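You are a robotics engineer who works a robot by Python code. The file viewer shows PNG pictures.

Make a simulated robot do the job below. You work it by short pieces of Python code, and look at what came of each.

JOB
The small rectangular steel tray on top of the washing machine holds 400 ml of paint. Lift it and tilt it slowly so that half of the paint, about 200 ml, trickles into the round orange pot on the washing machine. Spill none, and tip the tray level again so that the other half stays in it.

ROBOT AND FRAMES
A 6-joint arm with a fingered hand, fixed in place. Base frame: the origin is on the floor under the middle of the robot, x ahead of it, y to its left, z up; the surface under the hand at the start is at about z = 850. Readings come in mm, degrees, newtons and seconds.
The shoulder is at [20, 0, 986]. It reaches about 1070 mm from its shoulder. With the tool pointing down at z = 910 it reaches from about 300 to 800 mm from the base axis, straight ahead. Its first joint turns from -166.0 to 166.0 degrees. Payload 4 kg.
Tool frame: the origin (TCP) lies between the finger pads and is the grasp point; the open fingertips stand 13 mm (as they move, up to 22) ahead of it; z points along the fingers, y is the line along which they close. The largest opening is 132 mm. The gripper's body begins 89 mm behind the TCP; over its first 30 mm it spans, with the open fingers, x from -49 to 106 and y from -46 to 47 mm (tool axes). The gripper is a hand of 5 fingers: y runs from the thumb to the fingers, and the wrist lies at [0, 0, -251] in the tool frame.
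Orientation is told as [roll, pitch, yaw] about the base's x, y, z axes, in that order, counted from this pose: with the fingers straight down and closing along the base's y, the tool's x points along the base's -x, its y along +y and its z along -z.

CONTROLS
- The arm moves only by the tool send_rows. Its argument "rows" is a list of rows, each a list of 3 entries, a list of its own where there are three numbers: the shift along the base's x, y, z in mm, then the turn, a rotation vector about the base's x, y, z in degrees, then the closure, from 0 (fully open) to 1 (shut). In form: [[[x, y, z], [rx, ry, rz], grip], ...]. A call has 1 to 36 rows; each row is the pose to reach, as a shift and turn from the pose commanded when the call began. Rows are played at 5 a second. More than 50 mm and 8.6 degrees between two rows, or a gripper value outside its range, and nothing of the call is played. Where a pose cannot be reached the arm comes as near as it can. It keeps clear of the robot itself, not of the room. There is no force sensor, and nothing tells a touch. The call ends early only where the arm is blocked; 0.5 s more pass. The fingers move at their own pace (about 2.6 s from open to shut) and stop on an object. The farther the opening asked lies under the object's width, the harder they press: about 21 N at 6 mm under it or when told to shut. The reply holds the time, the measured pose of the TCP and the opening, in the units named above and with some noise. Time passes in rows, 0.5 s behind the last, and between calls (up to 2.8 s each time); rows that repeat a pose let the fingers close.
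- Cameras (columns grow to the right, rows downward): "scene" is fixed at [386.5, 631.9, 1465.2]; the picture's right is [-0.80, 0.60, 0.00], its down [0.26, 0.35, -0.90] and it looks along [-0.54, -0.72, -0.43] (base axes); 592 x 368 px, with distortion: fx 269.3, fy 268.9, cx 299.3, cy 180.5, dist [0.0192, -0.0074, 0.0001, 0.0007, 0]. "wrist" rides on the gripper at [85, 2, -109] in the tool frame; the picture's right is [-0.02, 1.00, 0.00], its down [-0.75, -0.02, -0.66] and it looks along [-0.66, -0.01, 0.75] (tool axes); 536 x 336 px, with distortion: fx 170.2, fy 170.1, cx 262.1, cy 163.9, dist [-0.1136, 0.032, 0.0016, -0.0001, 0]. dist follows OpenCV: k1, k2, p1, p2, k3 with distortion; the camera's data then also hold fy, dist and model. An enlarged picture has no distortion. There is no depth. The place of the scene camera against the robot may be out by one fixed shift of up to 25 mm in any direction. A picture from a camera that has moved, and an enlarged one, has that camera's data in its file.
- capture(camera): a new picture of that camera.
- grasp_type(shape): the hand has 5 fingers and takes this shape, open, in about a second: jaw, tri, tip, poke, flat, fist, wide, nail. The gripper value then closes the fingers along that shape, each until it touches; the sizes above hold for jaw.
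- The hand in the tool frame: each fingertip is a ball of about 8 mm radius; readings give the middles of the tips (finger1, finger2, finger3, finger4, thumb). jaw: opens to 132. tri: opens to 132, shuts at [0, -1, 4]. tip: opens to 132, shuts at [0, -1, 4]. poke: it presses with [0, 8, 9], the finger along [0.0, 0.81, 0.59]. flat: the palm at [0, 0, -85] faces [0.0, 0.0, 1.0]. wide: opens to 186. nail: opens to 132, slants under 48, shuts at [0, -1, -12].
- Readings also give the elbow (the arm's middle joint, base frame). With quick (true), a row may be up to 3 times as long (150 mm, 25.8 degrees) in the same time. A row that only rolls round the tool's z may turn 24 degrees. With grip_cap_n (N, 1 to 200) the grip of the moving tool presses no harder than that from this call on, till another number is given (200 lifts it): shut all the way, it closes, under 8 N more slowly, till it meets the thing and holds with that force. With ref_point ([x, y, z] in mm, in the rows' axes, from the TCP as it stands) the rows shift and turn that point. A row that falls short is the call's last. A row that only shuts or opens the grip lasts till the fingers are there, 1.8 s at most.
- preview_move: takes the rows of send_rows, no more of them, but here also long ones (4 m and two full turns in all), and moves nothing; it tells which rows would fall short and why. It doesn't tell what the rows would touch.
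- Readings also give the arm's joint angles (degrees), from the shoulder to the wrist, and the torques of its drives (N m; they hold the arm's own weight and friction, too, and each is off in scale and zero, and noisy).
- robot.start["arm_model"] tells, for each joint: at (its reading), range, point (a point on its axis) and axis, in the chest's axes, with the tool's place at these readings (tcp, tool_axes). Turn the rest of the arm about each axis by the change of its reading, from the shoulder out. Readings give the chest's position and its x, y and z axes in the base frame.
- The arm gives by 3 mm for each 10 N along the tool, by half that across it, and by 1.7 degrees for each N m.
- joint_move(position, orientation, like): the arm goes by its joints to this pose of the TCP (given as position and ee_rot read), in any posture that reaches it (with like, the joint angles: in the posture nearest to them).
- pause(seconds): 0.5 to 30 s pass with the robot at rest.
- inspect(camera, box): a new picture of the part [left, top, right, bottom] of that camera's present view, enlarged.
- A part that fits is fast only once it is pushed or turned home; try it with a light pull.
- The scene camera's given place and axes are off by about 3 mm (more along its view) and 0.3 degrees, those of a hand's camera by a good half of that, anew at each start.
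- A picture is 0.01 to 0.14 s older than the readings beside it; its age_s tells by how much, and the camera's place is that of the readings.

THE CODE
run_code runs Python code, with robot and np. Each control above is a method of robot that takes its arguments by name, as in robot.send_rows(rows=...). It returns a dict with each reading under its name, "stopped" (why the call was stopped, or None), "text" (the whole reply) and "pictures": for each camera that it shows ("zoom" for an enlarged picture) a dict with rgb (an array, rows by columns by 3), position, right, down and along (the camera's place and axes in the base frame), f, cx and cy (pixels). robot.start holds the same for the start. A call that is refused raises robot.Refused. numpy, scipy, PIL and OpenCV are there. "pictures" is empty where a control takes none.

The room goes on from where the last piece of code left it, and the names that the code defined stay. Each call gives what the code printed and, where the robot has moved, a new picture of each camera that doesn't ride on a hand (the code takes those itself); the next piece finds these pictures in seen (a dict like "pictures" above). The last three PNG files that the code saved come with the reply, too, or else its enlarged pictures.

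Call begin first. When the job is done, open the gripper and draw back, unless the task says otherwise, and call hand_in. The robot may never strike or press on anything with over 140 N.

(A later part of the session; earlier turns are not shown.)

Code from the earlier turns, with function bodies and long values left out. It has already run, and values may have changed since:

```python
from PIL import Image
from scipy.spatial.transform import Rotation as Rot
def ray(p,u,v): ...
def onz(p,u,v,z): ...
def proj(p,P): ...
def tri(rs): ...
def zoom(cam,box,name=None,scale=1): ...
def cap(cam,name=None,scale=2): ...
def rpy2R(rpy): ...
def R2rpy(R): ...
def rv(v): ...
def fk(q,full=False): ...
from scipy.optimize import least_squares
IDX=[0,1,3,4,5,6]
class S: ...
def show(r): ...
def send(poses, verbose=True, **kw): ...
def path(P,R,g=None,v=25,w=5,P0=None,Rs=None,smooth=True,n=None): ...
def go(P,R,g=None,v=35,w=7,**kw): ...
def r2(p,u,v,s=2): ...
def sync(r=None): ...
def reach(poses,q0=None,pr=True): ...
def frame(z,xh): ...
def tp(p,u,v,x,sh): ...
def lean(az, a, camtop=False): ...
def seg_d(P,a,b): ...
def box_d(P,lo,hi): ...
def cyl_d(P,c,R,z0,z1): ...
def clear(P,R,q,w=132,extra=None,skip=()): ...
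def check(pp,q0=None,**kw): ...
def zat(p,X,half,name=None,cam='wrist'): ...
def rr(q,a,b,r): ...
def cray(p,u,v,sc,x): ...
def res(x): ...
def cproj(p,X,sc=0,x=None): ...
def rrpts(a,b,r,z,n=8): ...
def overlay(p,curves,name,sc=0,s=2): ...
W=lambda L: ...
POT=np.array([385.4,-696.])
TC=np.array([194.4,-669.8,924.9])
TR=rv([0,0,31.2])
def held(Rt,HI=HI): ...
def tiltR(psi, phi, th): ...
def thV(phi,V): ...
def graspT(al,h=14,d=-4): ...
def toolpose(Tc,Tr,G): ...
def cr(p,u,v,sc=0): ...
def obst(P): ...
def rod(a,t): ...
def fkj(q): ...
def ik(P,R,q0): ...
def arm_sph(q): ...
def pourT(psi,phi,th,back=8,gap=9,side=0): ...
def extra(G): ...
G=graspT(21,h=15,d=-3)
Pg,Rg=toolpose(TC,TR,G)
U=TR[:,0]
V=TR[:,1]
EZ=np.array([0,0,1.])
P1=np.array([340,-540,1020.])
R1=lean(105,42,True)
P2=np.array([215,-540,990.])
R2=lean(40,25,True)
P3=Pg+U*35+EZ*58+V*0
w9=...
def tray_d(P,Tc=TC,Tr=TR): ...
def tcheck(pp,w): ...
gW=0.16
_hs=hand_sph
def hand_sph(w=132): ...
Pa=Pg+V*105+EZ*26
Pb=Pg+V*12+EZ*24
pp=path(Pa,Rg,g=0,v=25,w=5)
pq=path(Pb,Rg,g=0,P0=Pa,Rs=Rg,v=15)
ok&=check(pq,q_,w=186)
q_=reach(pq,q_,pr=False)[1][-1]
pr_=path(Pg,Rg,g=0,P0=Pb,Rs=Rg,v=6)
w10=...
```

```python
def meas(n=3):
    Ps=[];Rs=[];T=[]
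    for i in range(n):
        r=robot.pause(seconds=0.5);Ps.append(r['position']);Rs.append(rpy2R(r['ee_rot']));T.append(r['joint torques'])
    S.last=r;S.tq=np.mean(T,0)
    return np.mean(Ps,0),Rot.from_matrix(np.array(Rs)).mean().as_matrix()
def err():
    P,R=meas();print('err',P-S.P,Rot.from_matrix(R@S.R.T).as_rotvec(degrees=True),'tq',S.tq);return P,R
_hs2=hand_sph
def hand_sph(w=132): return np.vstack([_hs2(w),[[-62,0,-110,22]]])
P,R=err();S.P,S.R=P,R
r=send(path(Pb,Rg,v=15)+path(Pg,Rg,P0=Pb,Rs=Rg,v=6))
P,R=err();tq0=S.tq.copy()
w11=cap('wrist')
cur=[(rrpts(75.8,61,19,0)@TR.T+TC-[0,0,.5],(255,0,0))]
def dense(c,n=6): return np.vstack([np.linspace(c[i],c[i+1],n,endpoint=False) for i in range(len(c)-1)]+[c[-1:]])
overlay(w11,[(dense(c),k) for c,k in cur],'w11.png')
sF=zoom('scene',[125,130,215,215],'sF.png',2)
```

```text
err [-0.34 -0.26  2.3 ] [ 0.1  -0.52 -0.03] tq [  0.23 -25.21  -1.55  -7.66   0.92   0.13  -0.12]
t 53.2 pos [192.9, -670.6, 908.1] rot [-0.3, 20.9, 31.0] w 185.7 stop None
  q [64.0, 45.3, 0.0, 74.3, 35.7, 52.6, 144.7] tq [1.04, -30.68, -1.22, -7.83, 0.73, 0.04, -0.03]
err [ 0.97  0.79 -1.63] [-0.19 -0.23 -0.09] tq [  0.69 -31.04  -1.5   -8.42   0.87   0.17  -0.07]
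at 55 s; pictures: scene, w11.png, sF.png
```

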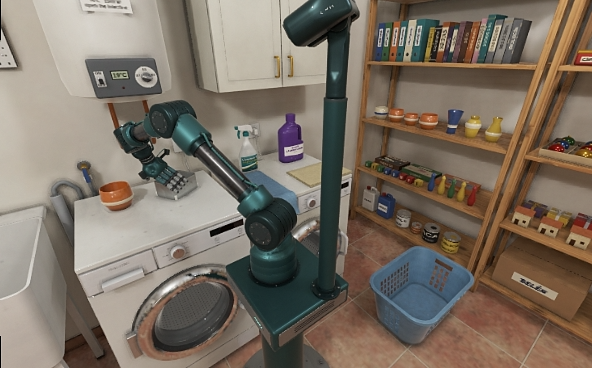

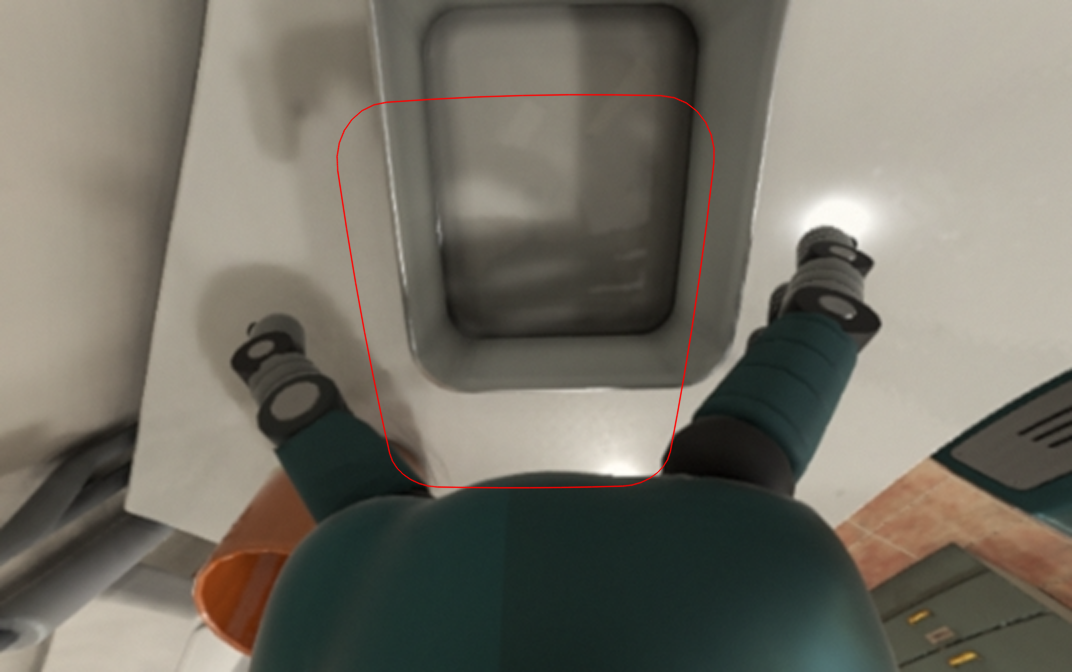

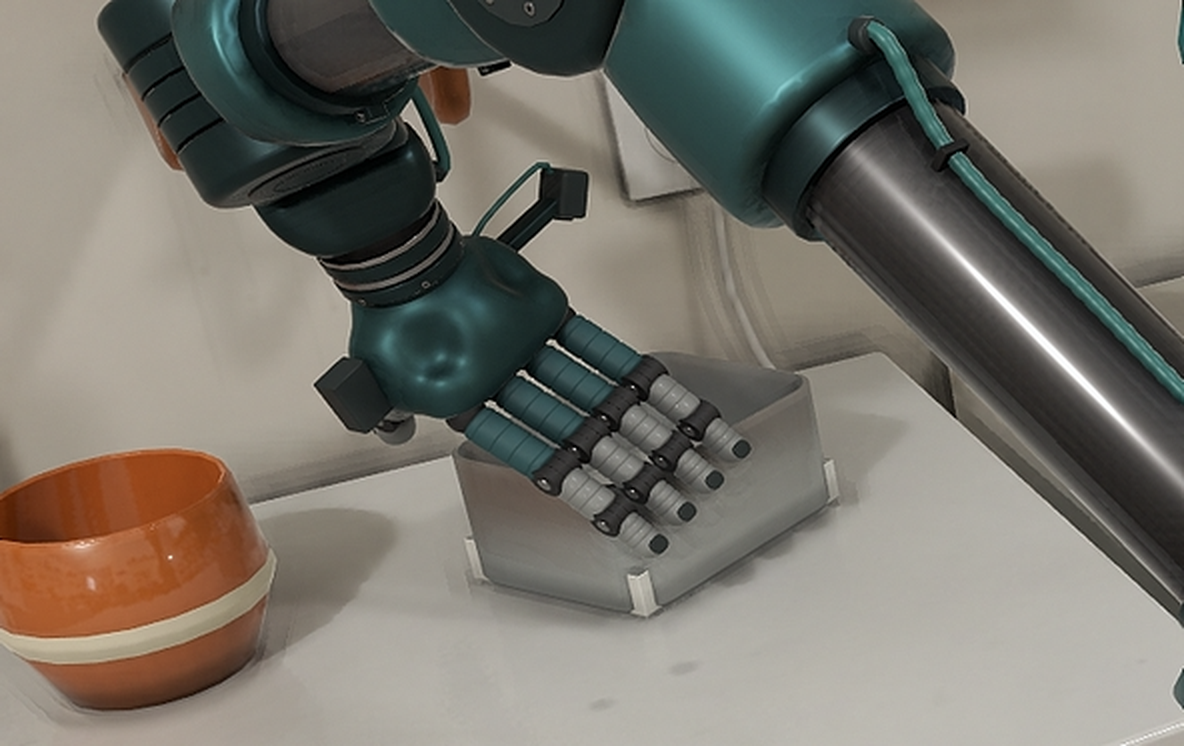

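```python
print(TC,TR)
cur=[(dense(rrpts(75.8,61,19,0)@TR.T+TC-[0,0,.5]),(255,0,0)),(dense(rrpts(74.7,59.2,0.01,-75.5)@TR.T+TC),(0,200,0))]
overlay(sF,cur,'o1.png',1);overlay(w9,cur,'o2.png');overlay(w10,cur,'o3.png')
```

```text
[ 194.4 -669.8  924.9] [[ 0.86 -0.52  0.  ]
 [ 0.52  0.86  0.  ]
 [ 0.    0.    1.  ]]
at 55 s; pictures: o1.png, o2.png, o3.png
```

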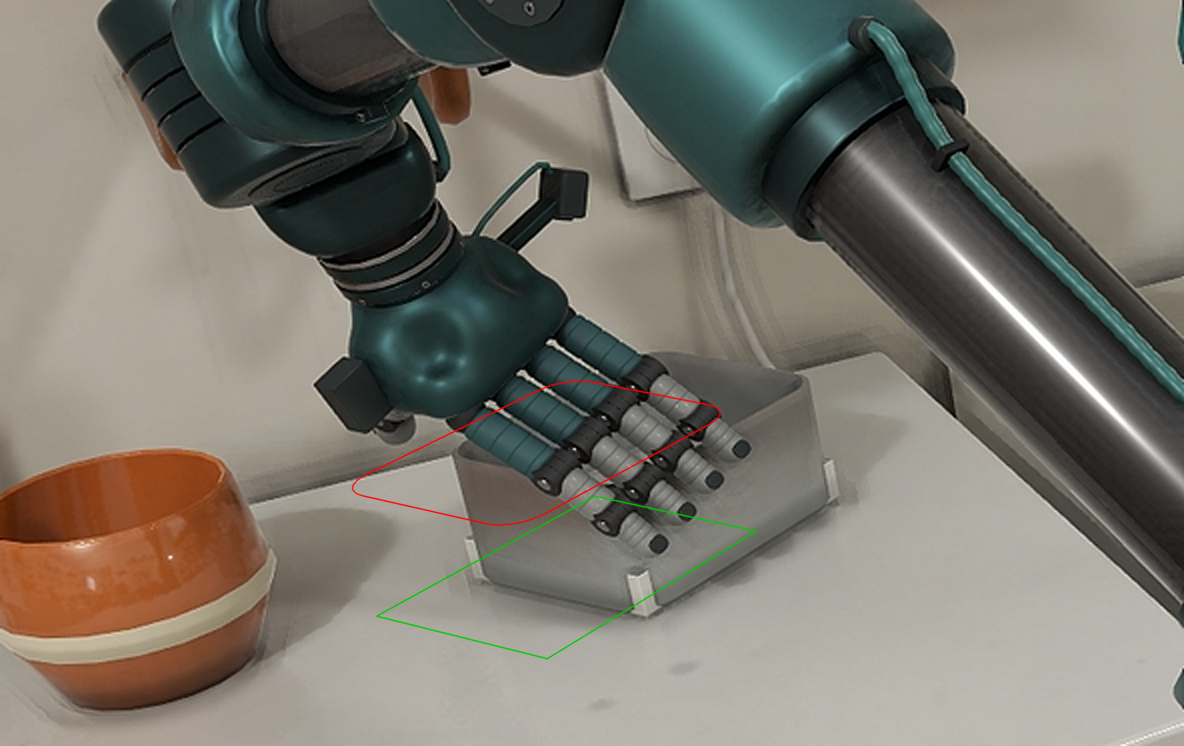

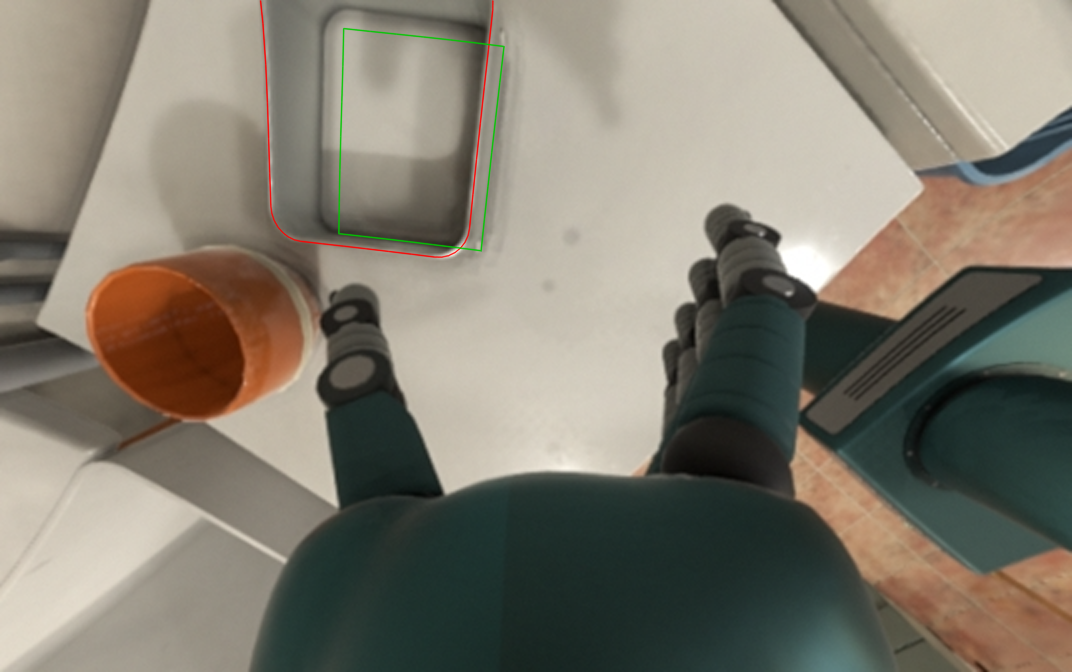

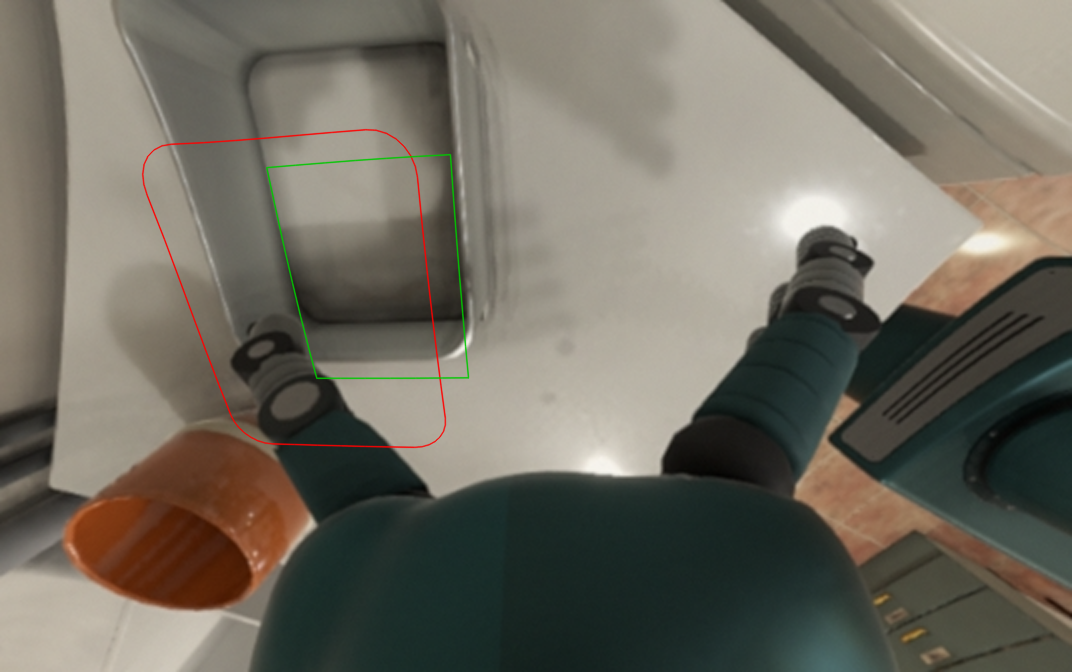

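```python
z5=zoom('scene',[145,160,205,205],'z5.png',2)
w12=cap('wrist','w12.png')
z6=zoom('scene',[85,170,145,215])
circ=lambda c,r,z:np.array([[c[0]+r*np.cos(t),c[1]+r*np.sin(t),z] for t in np.linspace(0,2*np.pi,60)])
overlay(z6,[(circ(POT,53.3,943.7),(0,0,255))],'z6.png',1)
```

```text
at 55 s; pictures: z5.png, w12.png, z6.png
```

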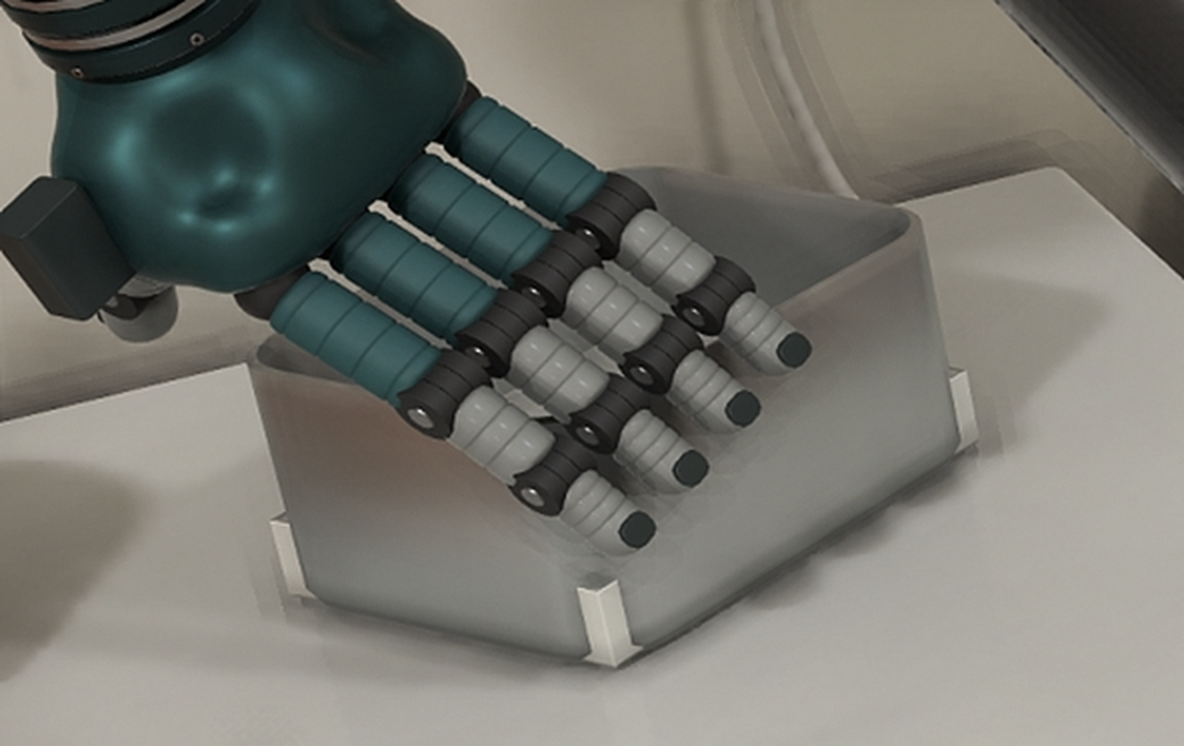

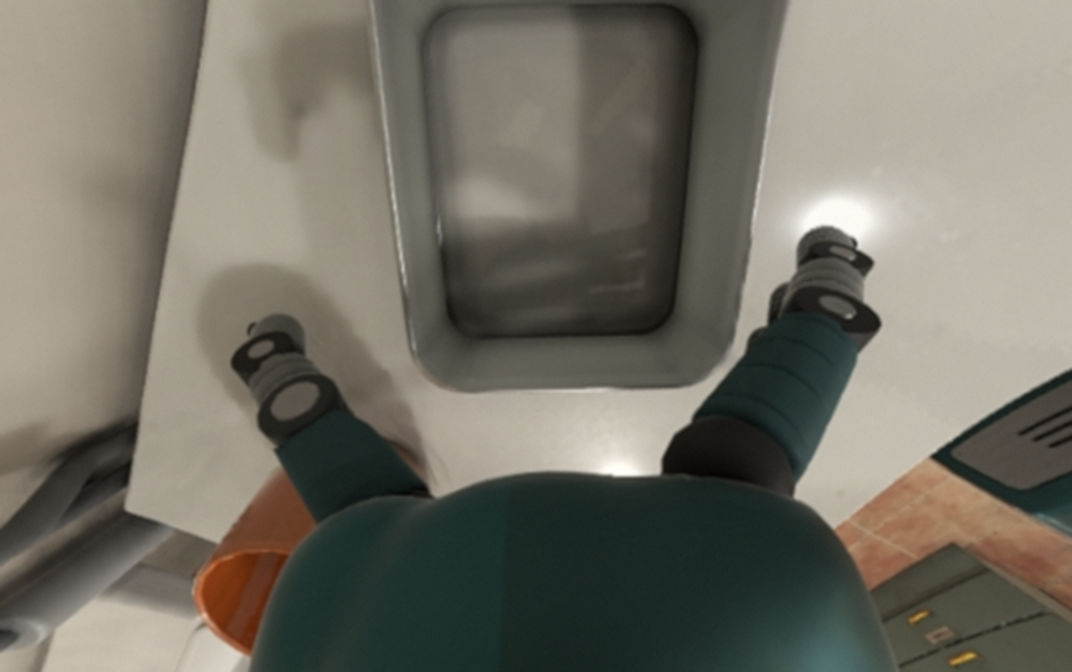

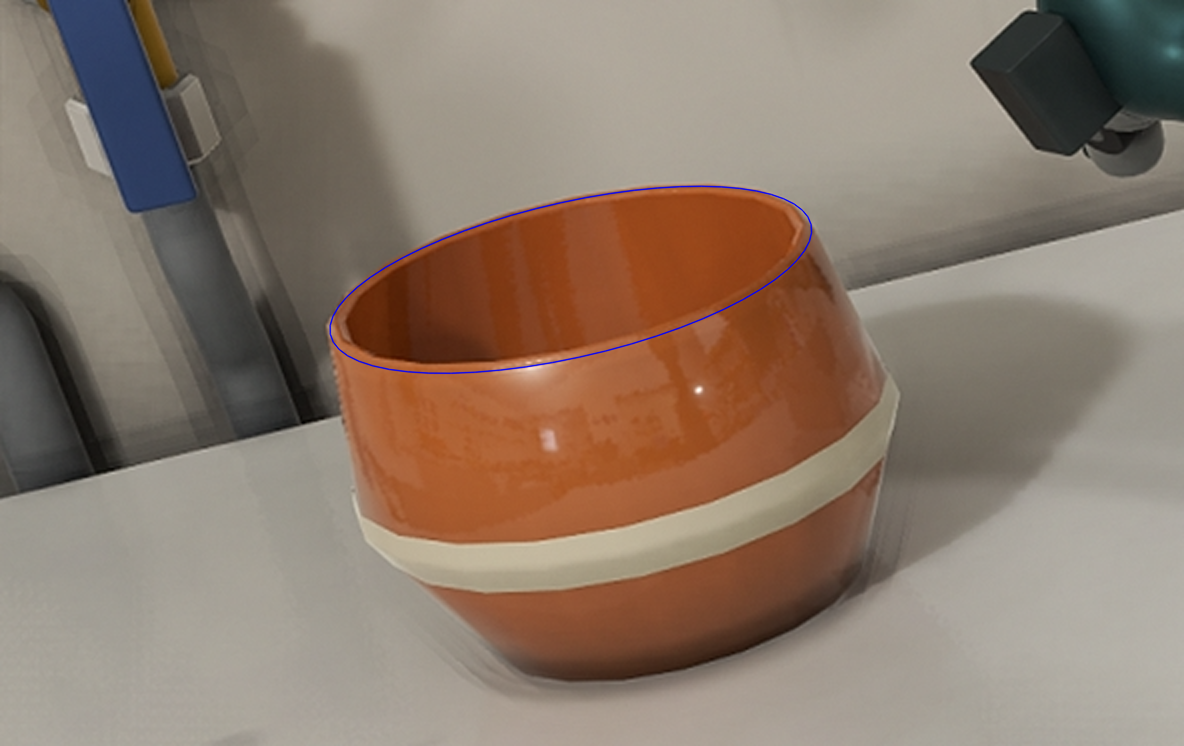

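```python
rimN=[(w12,[(373,20),(385,130),(398,240),(413,350),(440,384),(480,392),(580,390),(680,386),(720,362),(738,310),(755,210),(772,90),(785,10)],0),
(w10,[(120,20),(155,105),(200,230),(232,320),(330,360),(430,359),(462,347),(469,310),(460,190),(450,60)],0),
(z5,[(252,362),(310,378),(380,392),(650,168),(760,183),(880,203),(915,218),(895,243),(800,293)],1)]
pcN={(1,1,0):[(z5,613,666,1)],(1,1,1):[(z5,597,591,1)],(1,-1,0):[(z5,290,594,1)],(1,-1,1):[(z5,271,521,1)],(-1,1,0):[(z5,978,438,1)],(-1,1,1):[(z5,966,371,1)]}
def resN(x):
    cx,cy,yaw,zt=x;Rz=rv([0,0,yaw]);out=[]
    for p,L,sc in rimN:
        for u,v in L:
            o,d=cr(p,u,v,sc);X=o+d*(924.4-o[2])/d[2];out.append(rr((Rz.T@(X-[cx,cy,0]))[:2],75.8,61,19)*np.sqrt(abs(d[2])))
    for (su,sv,t),L in pcN.items():
        X=Rz@[su*74.7,sv*59.15,zt if t else 849.4]+[cx,cy,0]
        for p,u,v,sc in L:
            o,d=cr(p,u,v,sc);out+=list(np.cross(X-o,d))
    return np.array(out)
s=least_squares(resN,[140,-688,31,874]);print(s.x,np.sqrt(np.mean(s.fun**2)))
TC0,TR0=TC.copy(),TR.copy()
TC=np.array([s.x[0],s.x[1],924.9]);TR=rv([0,0,s.x[2]]);U=TR[:,0];V=TR[:,1]
q=np.array(S.last['joint angles'])
for al in (21,23):
 for d in (-3,3,8):
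  for be in (0,4,8):
    G=graspT(al,h=15,d=d);G=(G[0],rv([-be,0,0])@G[1]);P,R=toolpose(TC,TR,G);q,e=ik(P,R,q)
    print(al,d,be,P,{k:int(v) for k,v in sorted(clear(P,R,q,w=186).items(),key=lambda a:a[1])[:4]})
```

```text
[ 142.5  -681.43   31.68  873.81] 0.9408540235818432
21 -3 0 [ 139.95 -683.01  909.9 ] {'pipeR': 7, 'valve': 10, 'boiler': 45, 'pipeL': 47}
21 -3 4 [ 139.95 -683.01  909.9 ] {'pipeR': 17, 'valve': 19, 'boiler': 42, 'top': 43}
21 -3 8 [ 139.95 -683.01  909.9 ] {'pipeR': 28, 'valve': 30, 'top': 36, 'boiler': 40}
21 3 0 [ 145.06 -679.86  909.9 ] {'pipeR': 11, 'valve': 12, 'boiler': 45, 'pipeL': 46}
21 3 4 [ 145.06 -679.86  909.9 ] {'pipeR': 21, 'valve': 22, 'boiler': 42, 'top': 43}
21 3 8 [ 145.06 -679.86  909.9 ] {'pipeR': 32, 'valve': 33, 'top': 36, 'boiler': 40}
21 8 0 [ 149.31 -677.23  909.9 ] {'valve': 15, 'pipeR': 15, 'boiler': 45, 'pipeL': 45}
21 8 4 [ 149.31 -677.23  909.9 ] {'valve': 24, 'pipeR': 24, 'boiler': 42, 'top': 43}
21 8 8 [ 149.31 -677.23  909.9 ] {'pipeR': 34, 'valve': 35, 'top': 36, 'boiler': 40}
23 -3 0 [ 139.95 -683.01  909.9 ] {'pipeR': 12, 'valve': 16, 'pipeL': 45, 'top': 49}
23 -3 4 [ 139.95 -683.01  909.9 ] {'pipeR': 21, 'valve': 25, 'top': 42, 'boiler': 46}
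23 -3 8 [ 139.95 -683.01  909.9 ] {'pipeR': 32, 'top': 35, 'valve': 36, 'boiler': 44}
23 3 0 [ 145.06 -679.86  909.9 ] {'pipeR': 16, 'valve': 19, 'pipeL': 44, 'top': 49}
23 3 4 [ 145.06 -679.86  909.9 ] {'pipeR': 25, 'valve': 28, 'top': 42, 'boiler': 45}
23 3 8 [ 145.06 -679.86  909.9 ] {'top': 35, 'pipeR': 35, 'valve': 39, 'boiler': 44}
23 8 0 [ 149.31 -677.23  909.9 ] {'pipeR': 20, 'valve': 22, 'pipeL': 44, 'top': 49}
23 8 4 [ 149.31 -677.23  909.9 ] {'pipeR': 29, 'valve': 30, 'top': 42, 'boiler': 45}
23 8 8 [ 149.31 -677.23  909.9 ] {'top': 35, 'pipeR': 38, 'valve': 41, 'boiler': 44}
at 55 s; pictures: none, as the robot has not moved
```

```python
G=graspT(22,h=15,d=1);Pg,Rg=toolpose(TC,TR,G)
P,R=meas();S.P,S.R=P,R
Pm=S.P+V*((Pg-S.P)@V);Pm[2]=Pg[2]+2
pp=path(Pm,Rg,v=6)+path(Pg,Rg,P0=Pm,Rs=Rg,v=10)
print([round(tray_d(hand_sph(186)[:,:3]@R.T+P,TC,TR).__sub__(hand_sph(186)[:,3]).min(),1) for P,R,g in pp])
if check(pp,w=186):
    send(pp);P,R=err();tq0=S.tq.copy()
    w13=cap('wrist')
    def tcur(Tc,Tr): return [(dense(rrpts(75.8,61,19,-.5)@Tr.T+Tc),(255,0,0))]
    overlay(w13,tcur(TC,TR),'w13.png')
    z7=zoom('scene',[135,140,215,210]);overlay(z7,tcur(TC,TR),'z7.png',1)
```

```text
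[np.float64(4.7), np.float64(8.9), np.float64(14.2), np.float64(18.4), np.float64(19.6), np.float64(19.5), np.float64(16.8), np.float64(13.5), np.float64(12.4), np.float64(12.2), np.float64(12.0), np.float64(11.8), np.float64(11.8)]
min margin 26.9 end [ 67.96  44.36   0.    76.29  35.03  49.96 141.39]
{'pipeR': 12, 'valve': 15, 'pipeL': 33, 'boiler': 44, 'top': 48}
t 59.1 pos [143.3, -681.5, 911.3] rot [0.2, 22.2, 31.7] w 185.7 stop None
  q [67.9, 44.5, 0.0, 75.7, 35.6, 50.3, 140.8] tq [0.41, -30.49, -1.07, -7.72, 0.86, 0.01, -0.05]
err [ 0.11 -0.49  1.4 ] [ 0.05  0.27 -0.05] tq [  0.66 -31.14  -1.12  -8.61   0.93   0.03  -0.11]
at 61 s; pictures: scene, w13.png, z7.png
```

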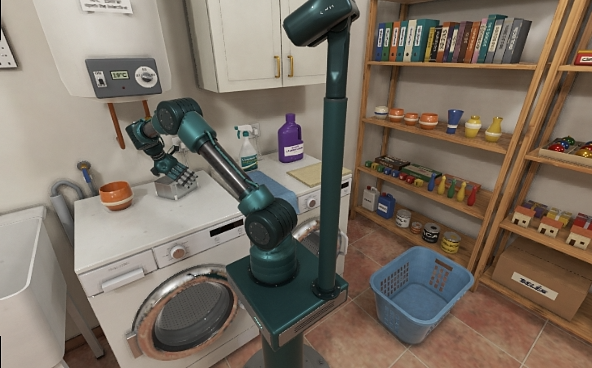

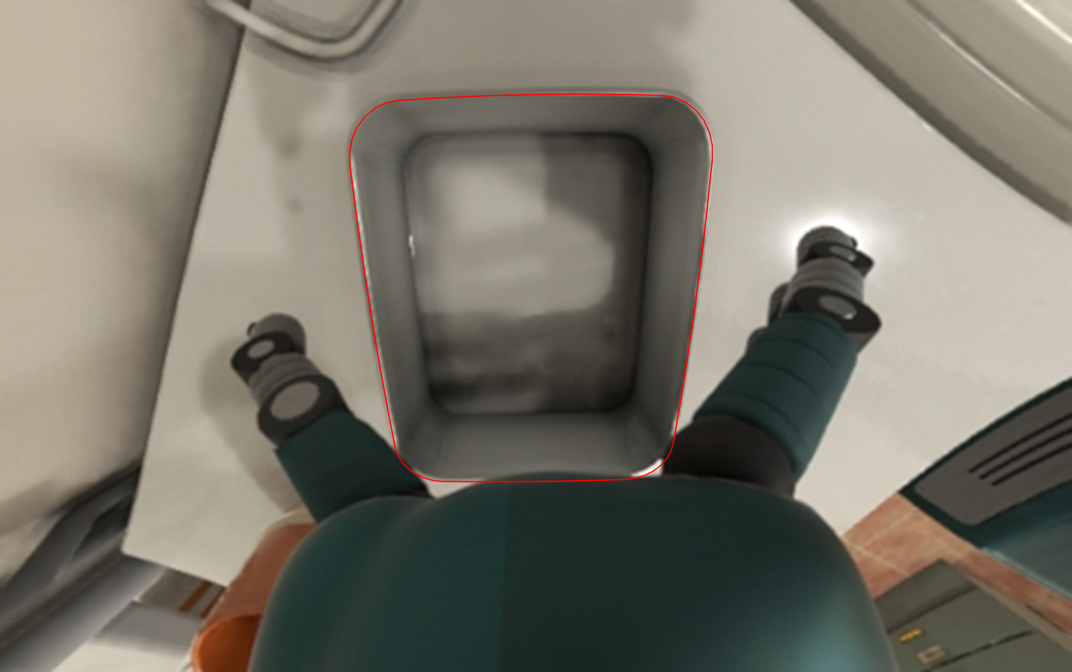

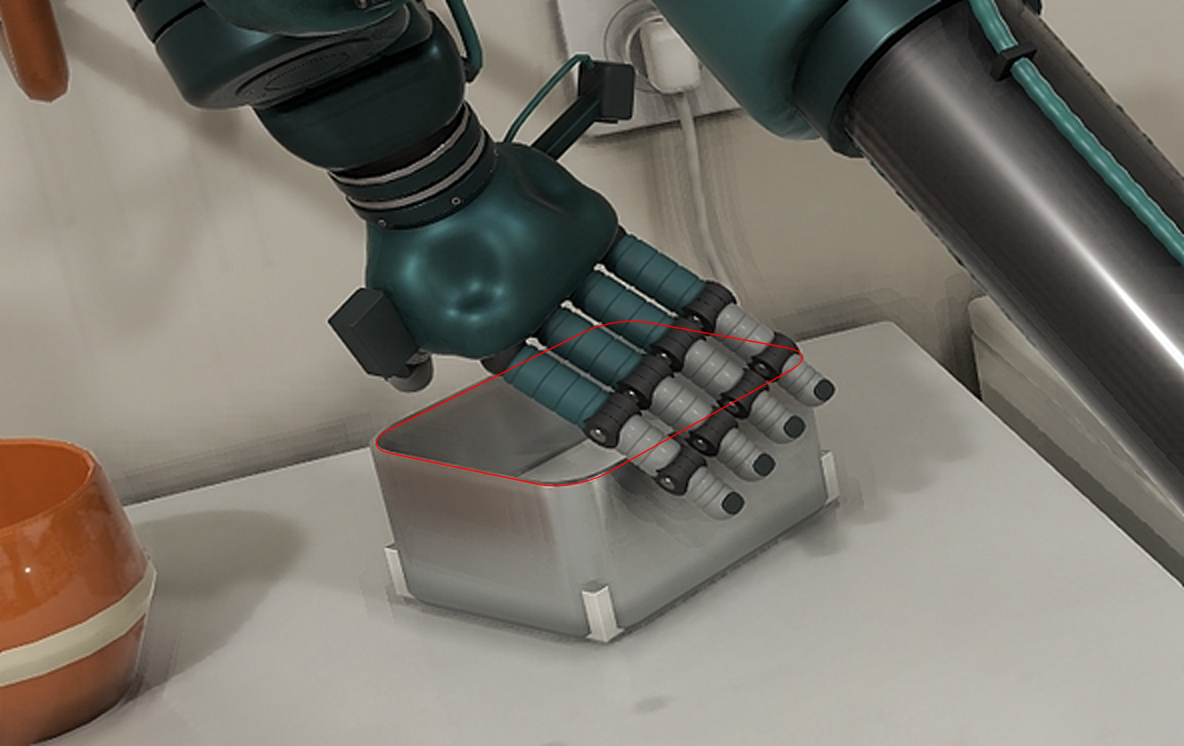

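```python
S.P=S.P+[0,-.4,1.4]
r=send([(Pg,Rg,g) for g in np.linspace(0.03,0.27,9)]+[(Pg,Rg,0.27)]*2);print(r['fingertips'])
r=send([(Pg,Rg,g) for g in np.arange(0.29,0.45,0.02)]+[(Pg,Rg,0.45)]*4);print(r['fingertips'])
P,R=err();print(S.last['grip_width'],S.last['fingertips'])
w14=cap('wrist');overlay(w14,tcur(TC,TR),'w14.png')
z8=zoom('scene',[145,155,205,205]);overlay(z8,tcur(TC,TR),'z8.png',1)
```

```text
t 65.5 pos [143.4, -681.4, 909.5] rot [0.0, 22.1, 31.9] w 140.2 stop None
  q [68.0, 44.4, 0.0, 76.0, 35.2, 50.0, 141.0] tq [1.55, -28.92, -1.55, -6.0, 1.19, 0.62, -0.03]
[[35.0, 77.3, 3.6], [12.2, 77.3, 2.6], [-11.5, 78.4, 2.7], [-36.0, 81.8, 1.1], [0.6, -78.8, 1.6]]
t 68.2 pos [143.2, -681.1, 909.6] rot [0.0, 22.1, 31.9] w 140.1 stop None
  q [68.0, 44.4, 0.0, 76.1, 35.2, 50.0, 141.0] tq [0.52, -28.49, -2.04, -6.25, 1.0, 0.56, -0.11]
[[35.0, 77.3, 3.6], [12.2, 77.3, 2.6], [-12.7, 77.2, 2.1], [-34.8, 80.6, 2.2], [0.1, -78.7, 1.5]]
err [-0.16 -0.09 -0.3 ] [-0.05  0.08  0.22] tq [  0.9  -28.91  -1.16  -6.9    1.03   0.41  -0.11]
140.0 [[35.0, 77.3, 3.6], [12.2, 77.3, 2.6], [-12.7, 77.2, 2.1], [-34.8, 80.6, 2.2], [0.1, -78.7, 1.5]]
at 70 s; pictures: scene, w14.png, z8.png
```

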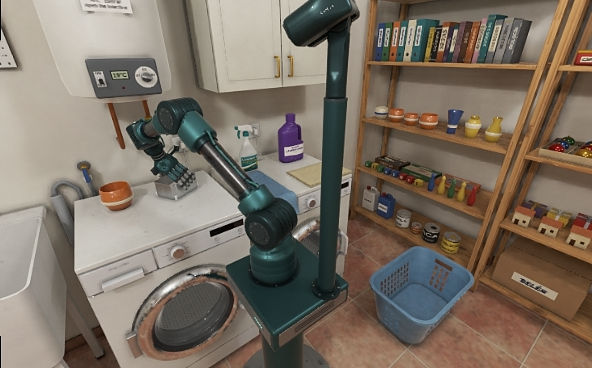

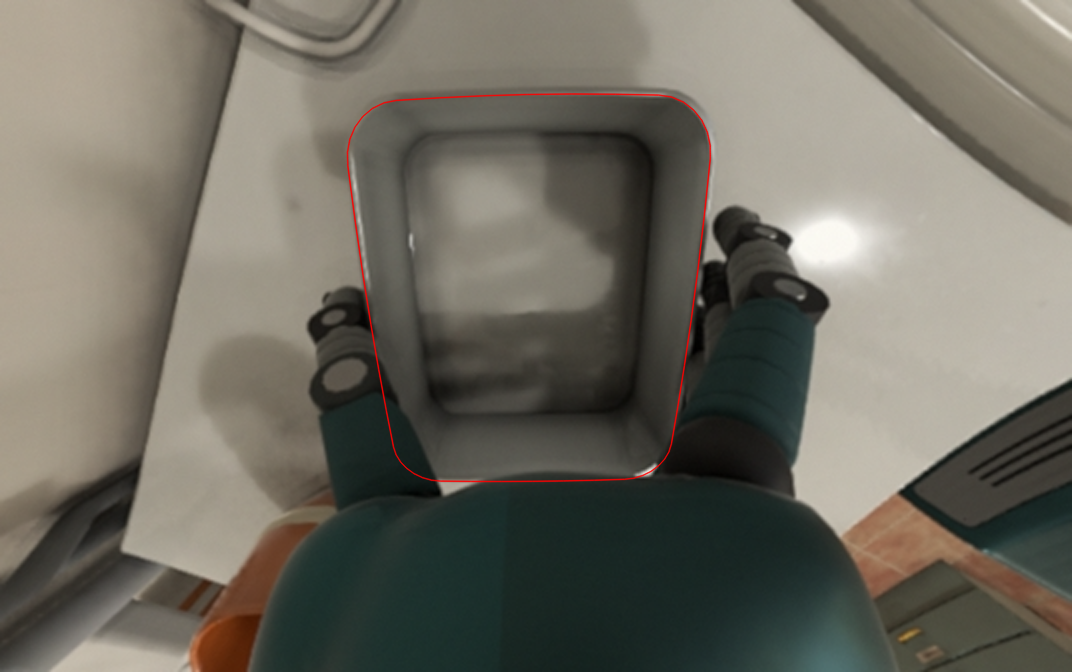

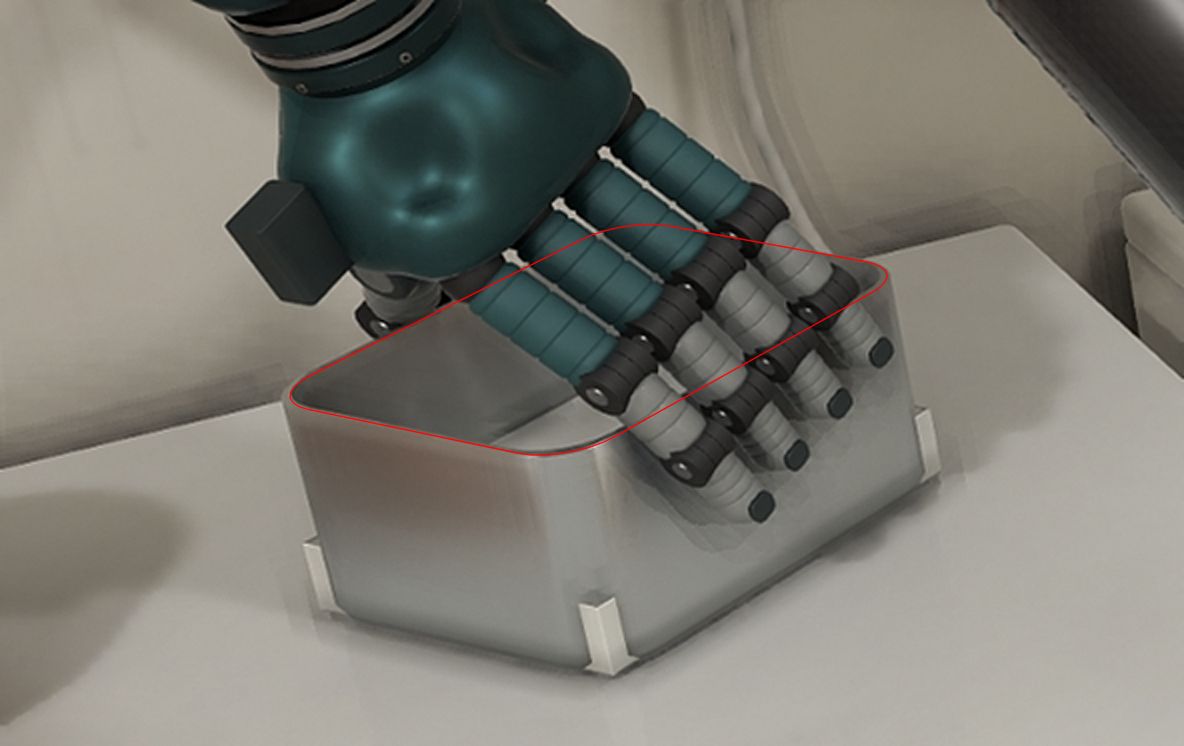

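```python
r=send([(Pg,Rg,g) for g in (0.3,0.22,0.18,0.15,0.15,0.15)])
def graspT2(al,h,d,dl,be=0): return np.array([d,0,-h],float),rv([-be,0,0])@lean(dl,al,True)
G=graspT2(20,11,1,5.5);Pg,Rg=toolpose(TC,TR,G)
pp=path(Pg,Rg,v=3,w=2)
if check(pp,w=160):
    send(pp);P,R=err();tq0=S.tq.copy()
    for g in (0.2,0.23,0.25,0.27,0.29,0.31,0.33,0.4,0.5):
        r=send([(Pg,Rg,g)]*2,verbose=False);print(g,r['grip_width'],[f[1] for f in r['fingertips']],r['joint torques'])
    P,R=err();print(S.last['grip_width'],S.last['fingertips'])
    w14=cap('wrist');overlay(w14,tcur(TC,TR),'w14.png')
    z8=zoom('scene',[145,155,205,205]);overlay(z8,tcur(TC,TR),'z8.png',1)
```

```text
t 71.9 pos [142.1, -681.3, 909.7] rot [0.1, 22.2, 31.6] w 158.4 stop None
  q [68.0, 44.5, 0.0, 76.1, 35.4, 50.0, 141.1] tq [0.33, -31.47, -1.96, -7.88, 0.91, -0.01, -0.05]
min margin 30.9 end [ 69.35  42.74   0.    78.02  30.16  49.26 138.71]
{'valve': 10, 'pipeR': 12, 'top': 34, 'boiler': 38, 'pipeL': 46}
t 73.3 pos [143.7, -680.5, 914.0] rot [0.3, 20.2, 37.5] w 158.3 stop None
  q [69.2, 42.9, 0.0, 77.8, 30.7, 49.5, 138.1] tq [1.27, -30.77, -2.08, -8.55, 0.94, 0.01, 0.0]
err [0.24 0.41 0.4 ] [0.1  0.33 0.52] tq [  0.32 -30.26  -1.67  -8.32   0.82   0.11  -0.09]
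0.2 149.3 [80.5, 80.1, 80.0, 80.1, -75.8] [0.52, -29.87, -1.46, -7.66, 0.96, 0.29, -0.08]
0.23 139.5 [79.9, 79.6, 81.4, 79.3, -81.1] [0.56, -30.28, -0.92, -8.2, 0.77, 0.03, -0.12]
0.25 140.6 [78.0, 78.5, 77.2, 78.1, -79.1] [0.6, -30.24, -1.63, -7.48, 0.84, 0.01, -0.15]
0.27 136.8 [75.8, 76.5, 76.3, 76.0, -77.6] [1.36, -30.21, -1.01, -7.62, 1.15, 0.37, -0.13]
0.29 131.0 [74.9, 74.8, 74.3, 73.6, -77.0] [0.89, -29.77, -2.04, -6.28, 0.89, 0.26, -0.13]
0.31 130.3 [74.2, 71.8, 73.3, 72.6, -75.4] [1.38, -27.06, -2.16, -6.16, 1.2, 0.56, -0.11]
0.33 129.9 [72.8, 71.8, 73.3, 72.2, -73.6] [1.88, -28.32, -1.15, -6.56, 1.03, 0.65, -0.21]
0.4 129.9 [72.8, 71.8, 73.3, 72.2, -73.6] [1.37, -28.33, -0.99, -5.92, 1.01, 0.65, -0.19]
0.5 129.9 [72.8, 71.8, 73.3, 72.2, -73.6] [1.25, -26.98, -0.9, -6.61, 0.93, 0.61, -0.23]
err [0.04 0.34 1.3 ] [0.07 0.06 0.09] tq [  1.1  -27.65  -1.48  -6.25   1.06   0.58  -0.2 ]
129.9 [[34.9, 72.8, 5.2], [11.7, 71.8, 6.3], [-11.2, 73.3, 5.4], [-35.1, 72.2, 4.4], [0.5, -73.6, 3.4]]
at 84 s; pictures: scene, w14.png, z8.png
```

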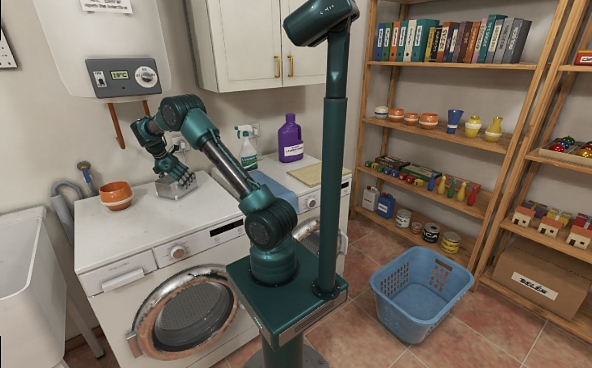

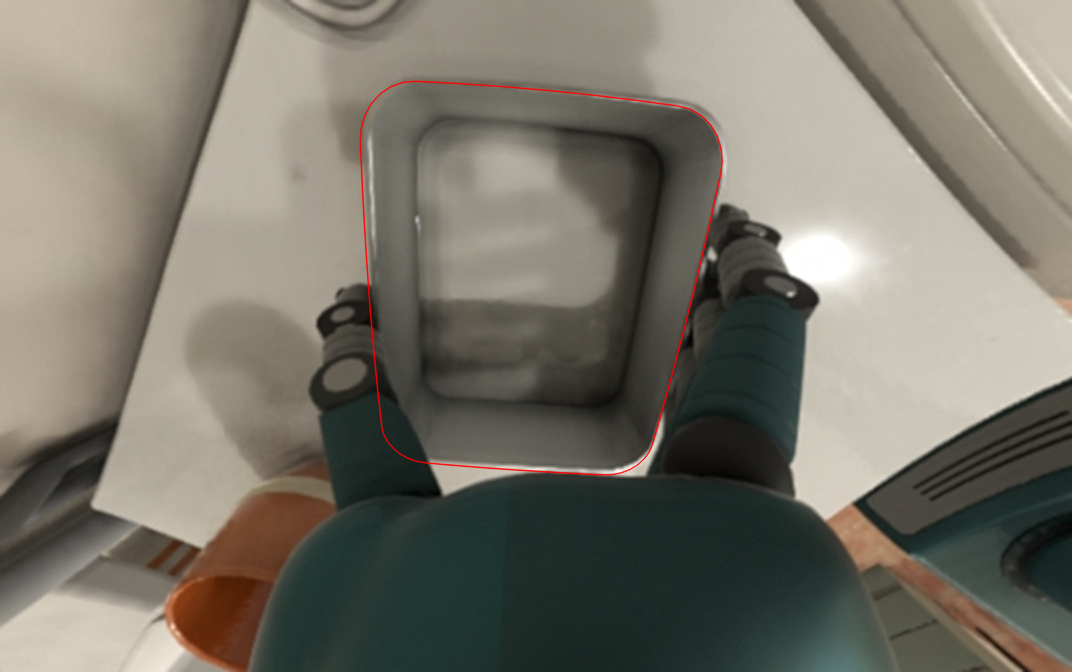

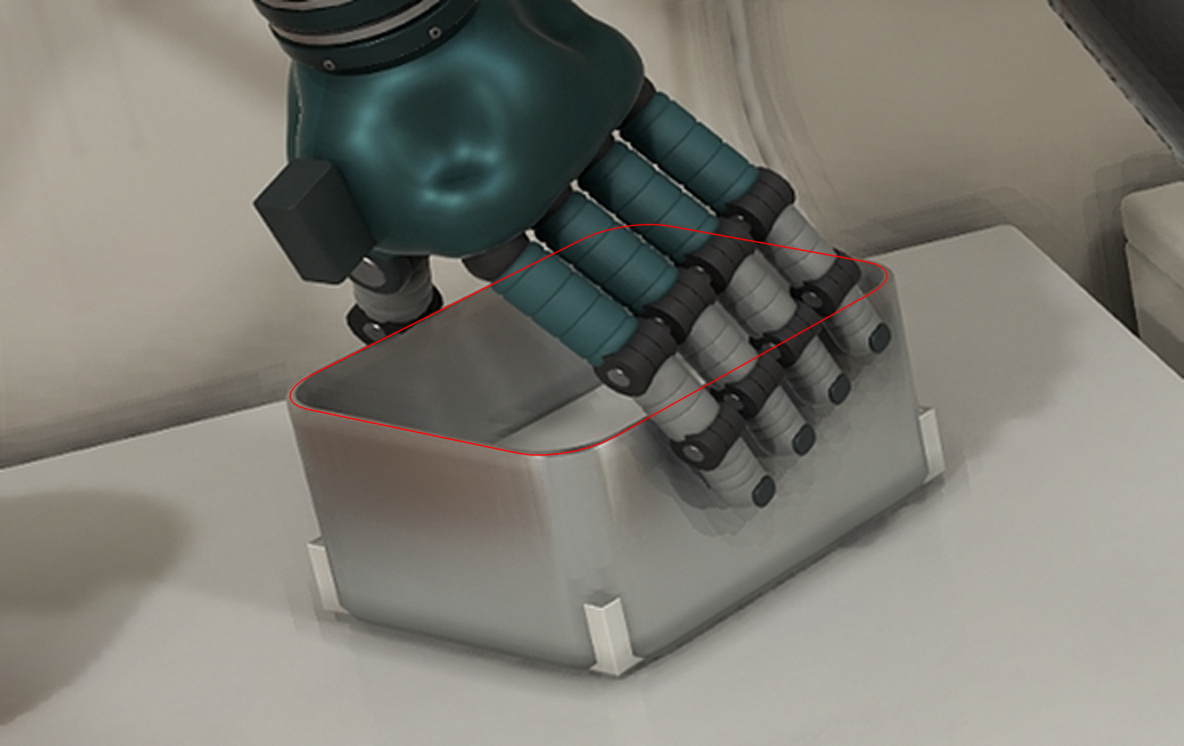

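```python
WB=[140,20,400,250]
a0=zoom('wrist',WB)
S.g=1.0
r=send([(Pg,Rg,1.0)]*2+path(Pg+EZ*10,Rg,g=1.0,n=8));print(r['fingertips'])
a1=zoom('wrist',WB)
P,R=err();print(S.last['grip_width'],S.last['fingertips'])
robot.pause(seconds=3)
a2=zoom('wrist',WB)
Image.fromarray(np.hstack([a['rgb'] for a in (a0,a1,a2)])).save('a.png')
z8=zoom('scene',[145,155,205,205]);overlay(z8,tcur(TC+EZ*10,TR),'z8.png',1)
```

```text
t 86.9 pos [141.9, -680.9, 921.9] rot [0.0, 20.1, 37.4] w 130.8 stop None
  q [69.4, 42.3, 0.0, 77.5, 30.7, 50.0, 137.7] tq [0.68, -32.38, -1.24, -9.91, 1.32, 0.03, -0.15]
[[34.8, 72.3, 5.8], [12.0, 69.3, 6.0], [-11.3, 71.4, 6.2], [-34.8, 70.7, 6.0], [-0.4, -73.0, 4.4]]
err [-1.46 -0.09 -1.87] [-0.06  0.08  0.22] tq [  0.6  -33.22  -1.47  -9.77   1.19  -0.1   -0.16]
130.6 [[34.8, 72.3, 5.8], [12.4, 70.4, 5.9], [-11.3, 71.4, 6.2], [-34.8, 70.7, 6.0], [-0.4, -73.0, 4.4]]
at 91 s; pictures: scene, a.png, z8.png
```

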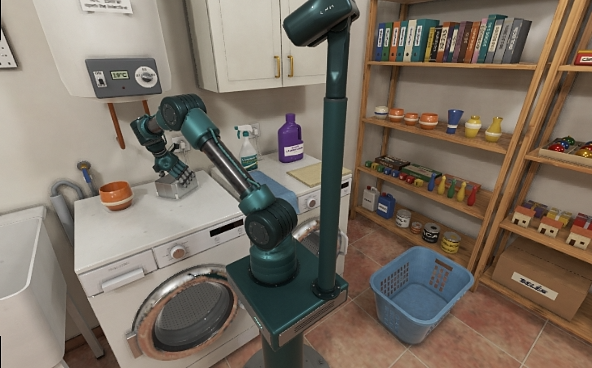

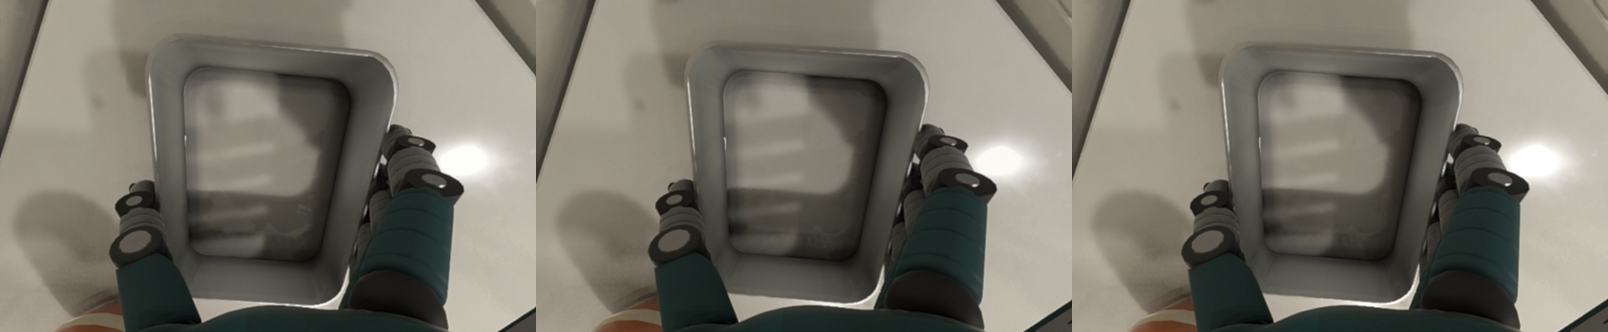

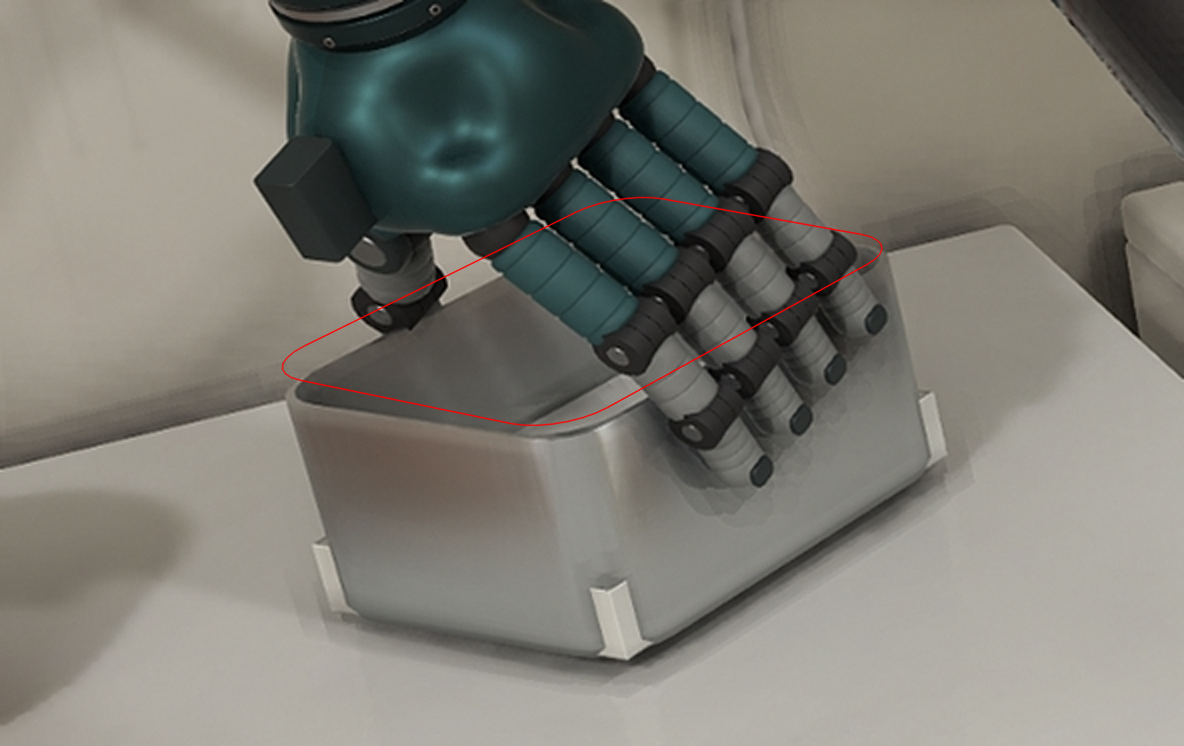

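```python
def wrench(dt,q):
    p,r,pts,axs=fkj(q)
    J=np.array([np.r_[np.cross(axs[i],p-pts[i])/1000,axs[i]] for i in IDX])
    return J,np.linalg.solve(J,-np.array(dt)[IDX])
P,R=meas(5);q=np.array(S.last['joint angles']);J,w=wrench(S.tq-tq0,q);print(J);print('now',S.tq-tq0,w)
print('pressed',wrench(np.array([1.1,-27.65,-1.48,-6.25,1.06,0.58,-0.2])-tq0,q)[1])
zt_=zoom('wrist',[140,120,230,215],'zt.png',2)
zf_=zoom('wrist',[310,90,420,200],'zf.png',2)
zs_=zoom('scene',[152,165,182,190],'zs.png',2)
r=send(path(Pg+EZ*0,Rg,n=8));P,R=err();print(S.last['grip_width'],S.last['fingertips'],wrench(S.tq-tq0,q)[1])
```

```text
[[-0.68 -0.12 -0.    0.    0.   -1.  ]
 [-0.02  0.06 -0.68  0.94  0.35  0.  ]
 [-0.13  0.35 -0.34  0.94  0.35  0.  ]
 [-0.24  0.03  0.06 -0.17  0.47 -0.87]
 [ 0.01  0.24 -0.06  0.96 -0.12 -0.26]
 [-0.    0.   -0.   -0.27 -0.21 -0.94]]
now [ 0.21 -2.73  0.25 -1.72  0.3  -0.33 -0.11] [-0.07  1.73 -4.5  -0.38 -0.23  0.04]
pressed [ 1.61 -1.78  3.65  0.1  -0.23 -0.1 ]
t 95.7 pos [143.3, -680.7, 919.2] rot [-1.1, 20.1, 36.9] w 130.3 stop None
  q [69.6, 41.9, 0.0, 78.9, 29.2, 48.3, 139.5] tq [-0.99, -22.71, -1.05, -5.99, -0.59, 0.1, -0.31]
err [0.04 0.11 5.2 ] [-0.96 -0.6   0.13] tq [ -1.35 -23.    -1.22  -5.93  -0.6    0.16  -0.32]
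130.3 [[34.6, 71.9, 5.8], [12.1, 69.2, 8.0], [-11.6, 72.3, 6.0], [-34.8, 70.7, 6.0], [-0.4, -73.0, 4.4]] [-2.98  3.58 10.43 -0.35 -0.33 -0.07]
at 97 s; pictures: scene, zt.png, zf.png, zs.png
```

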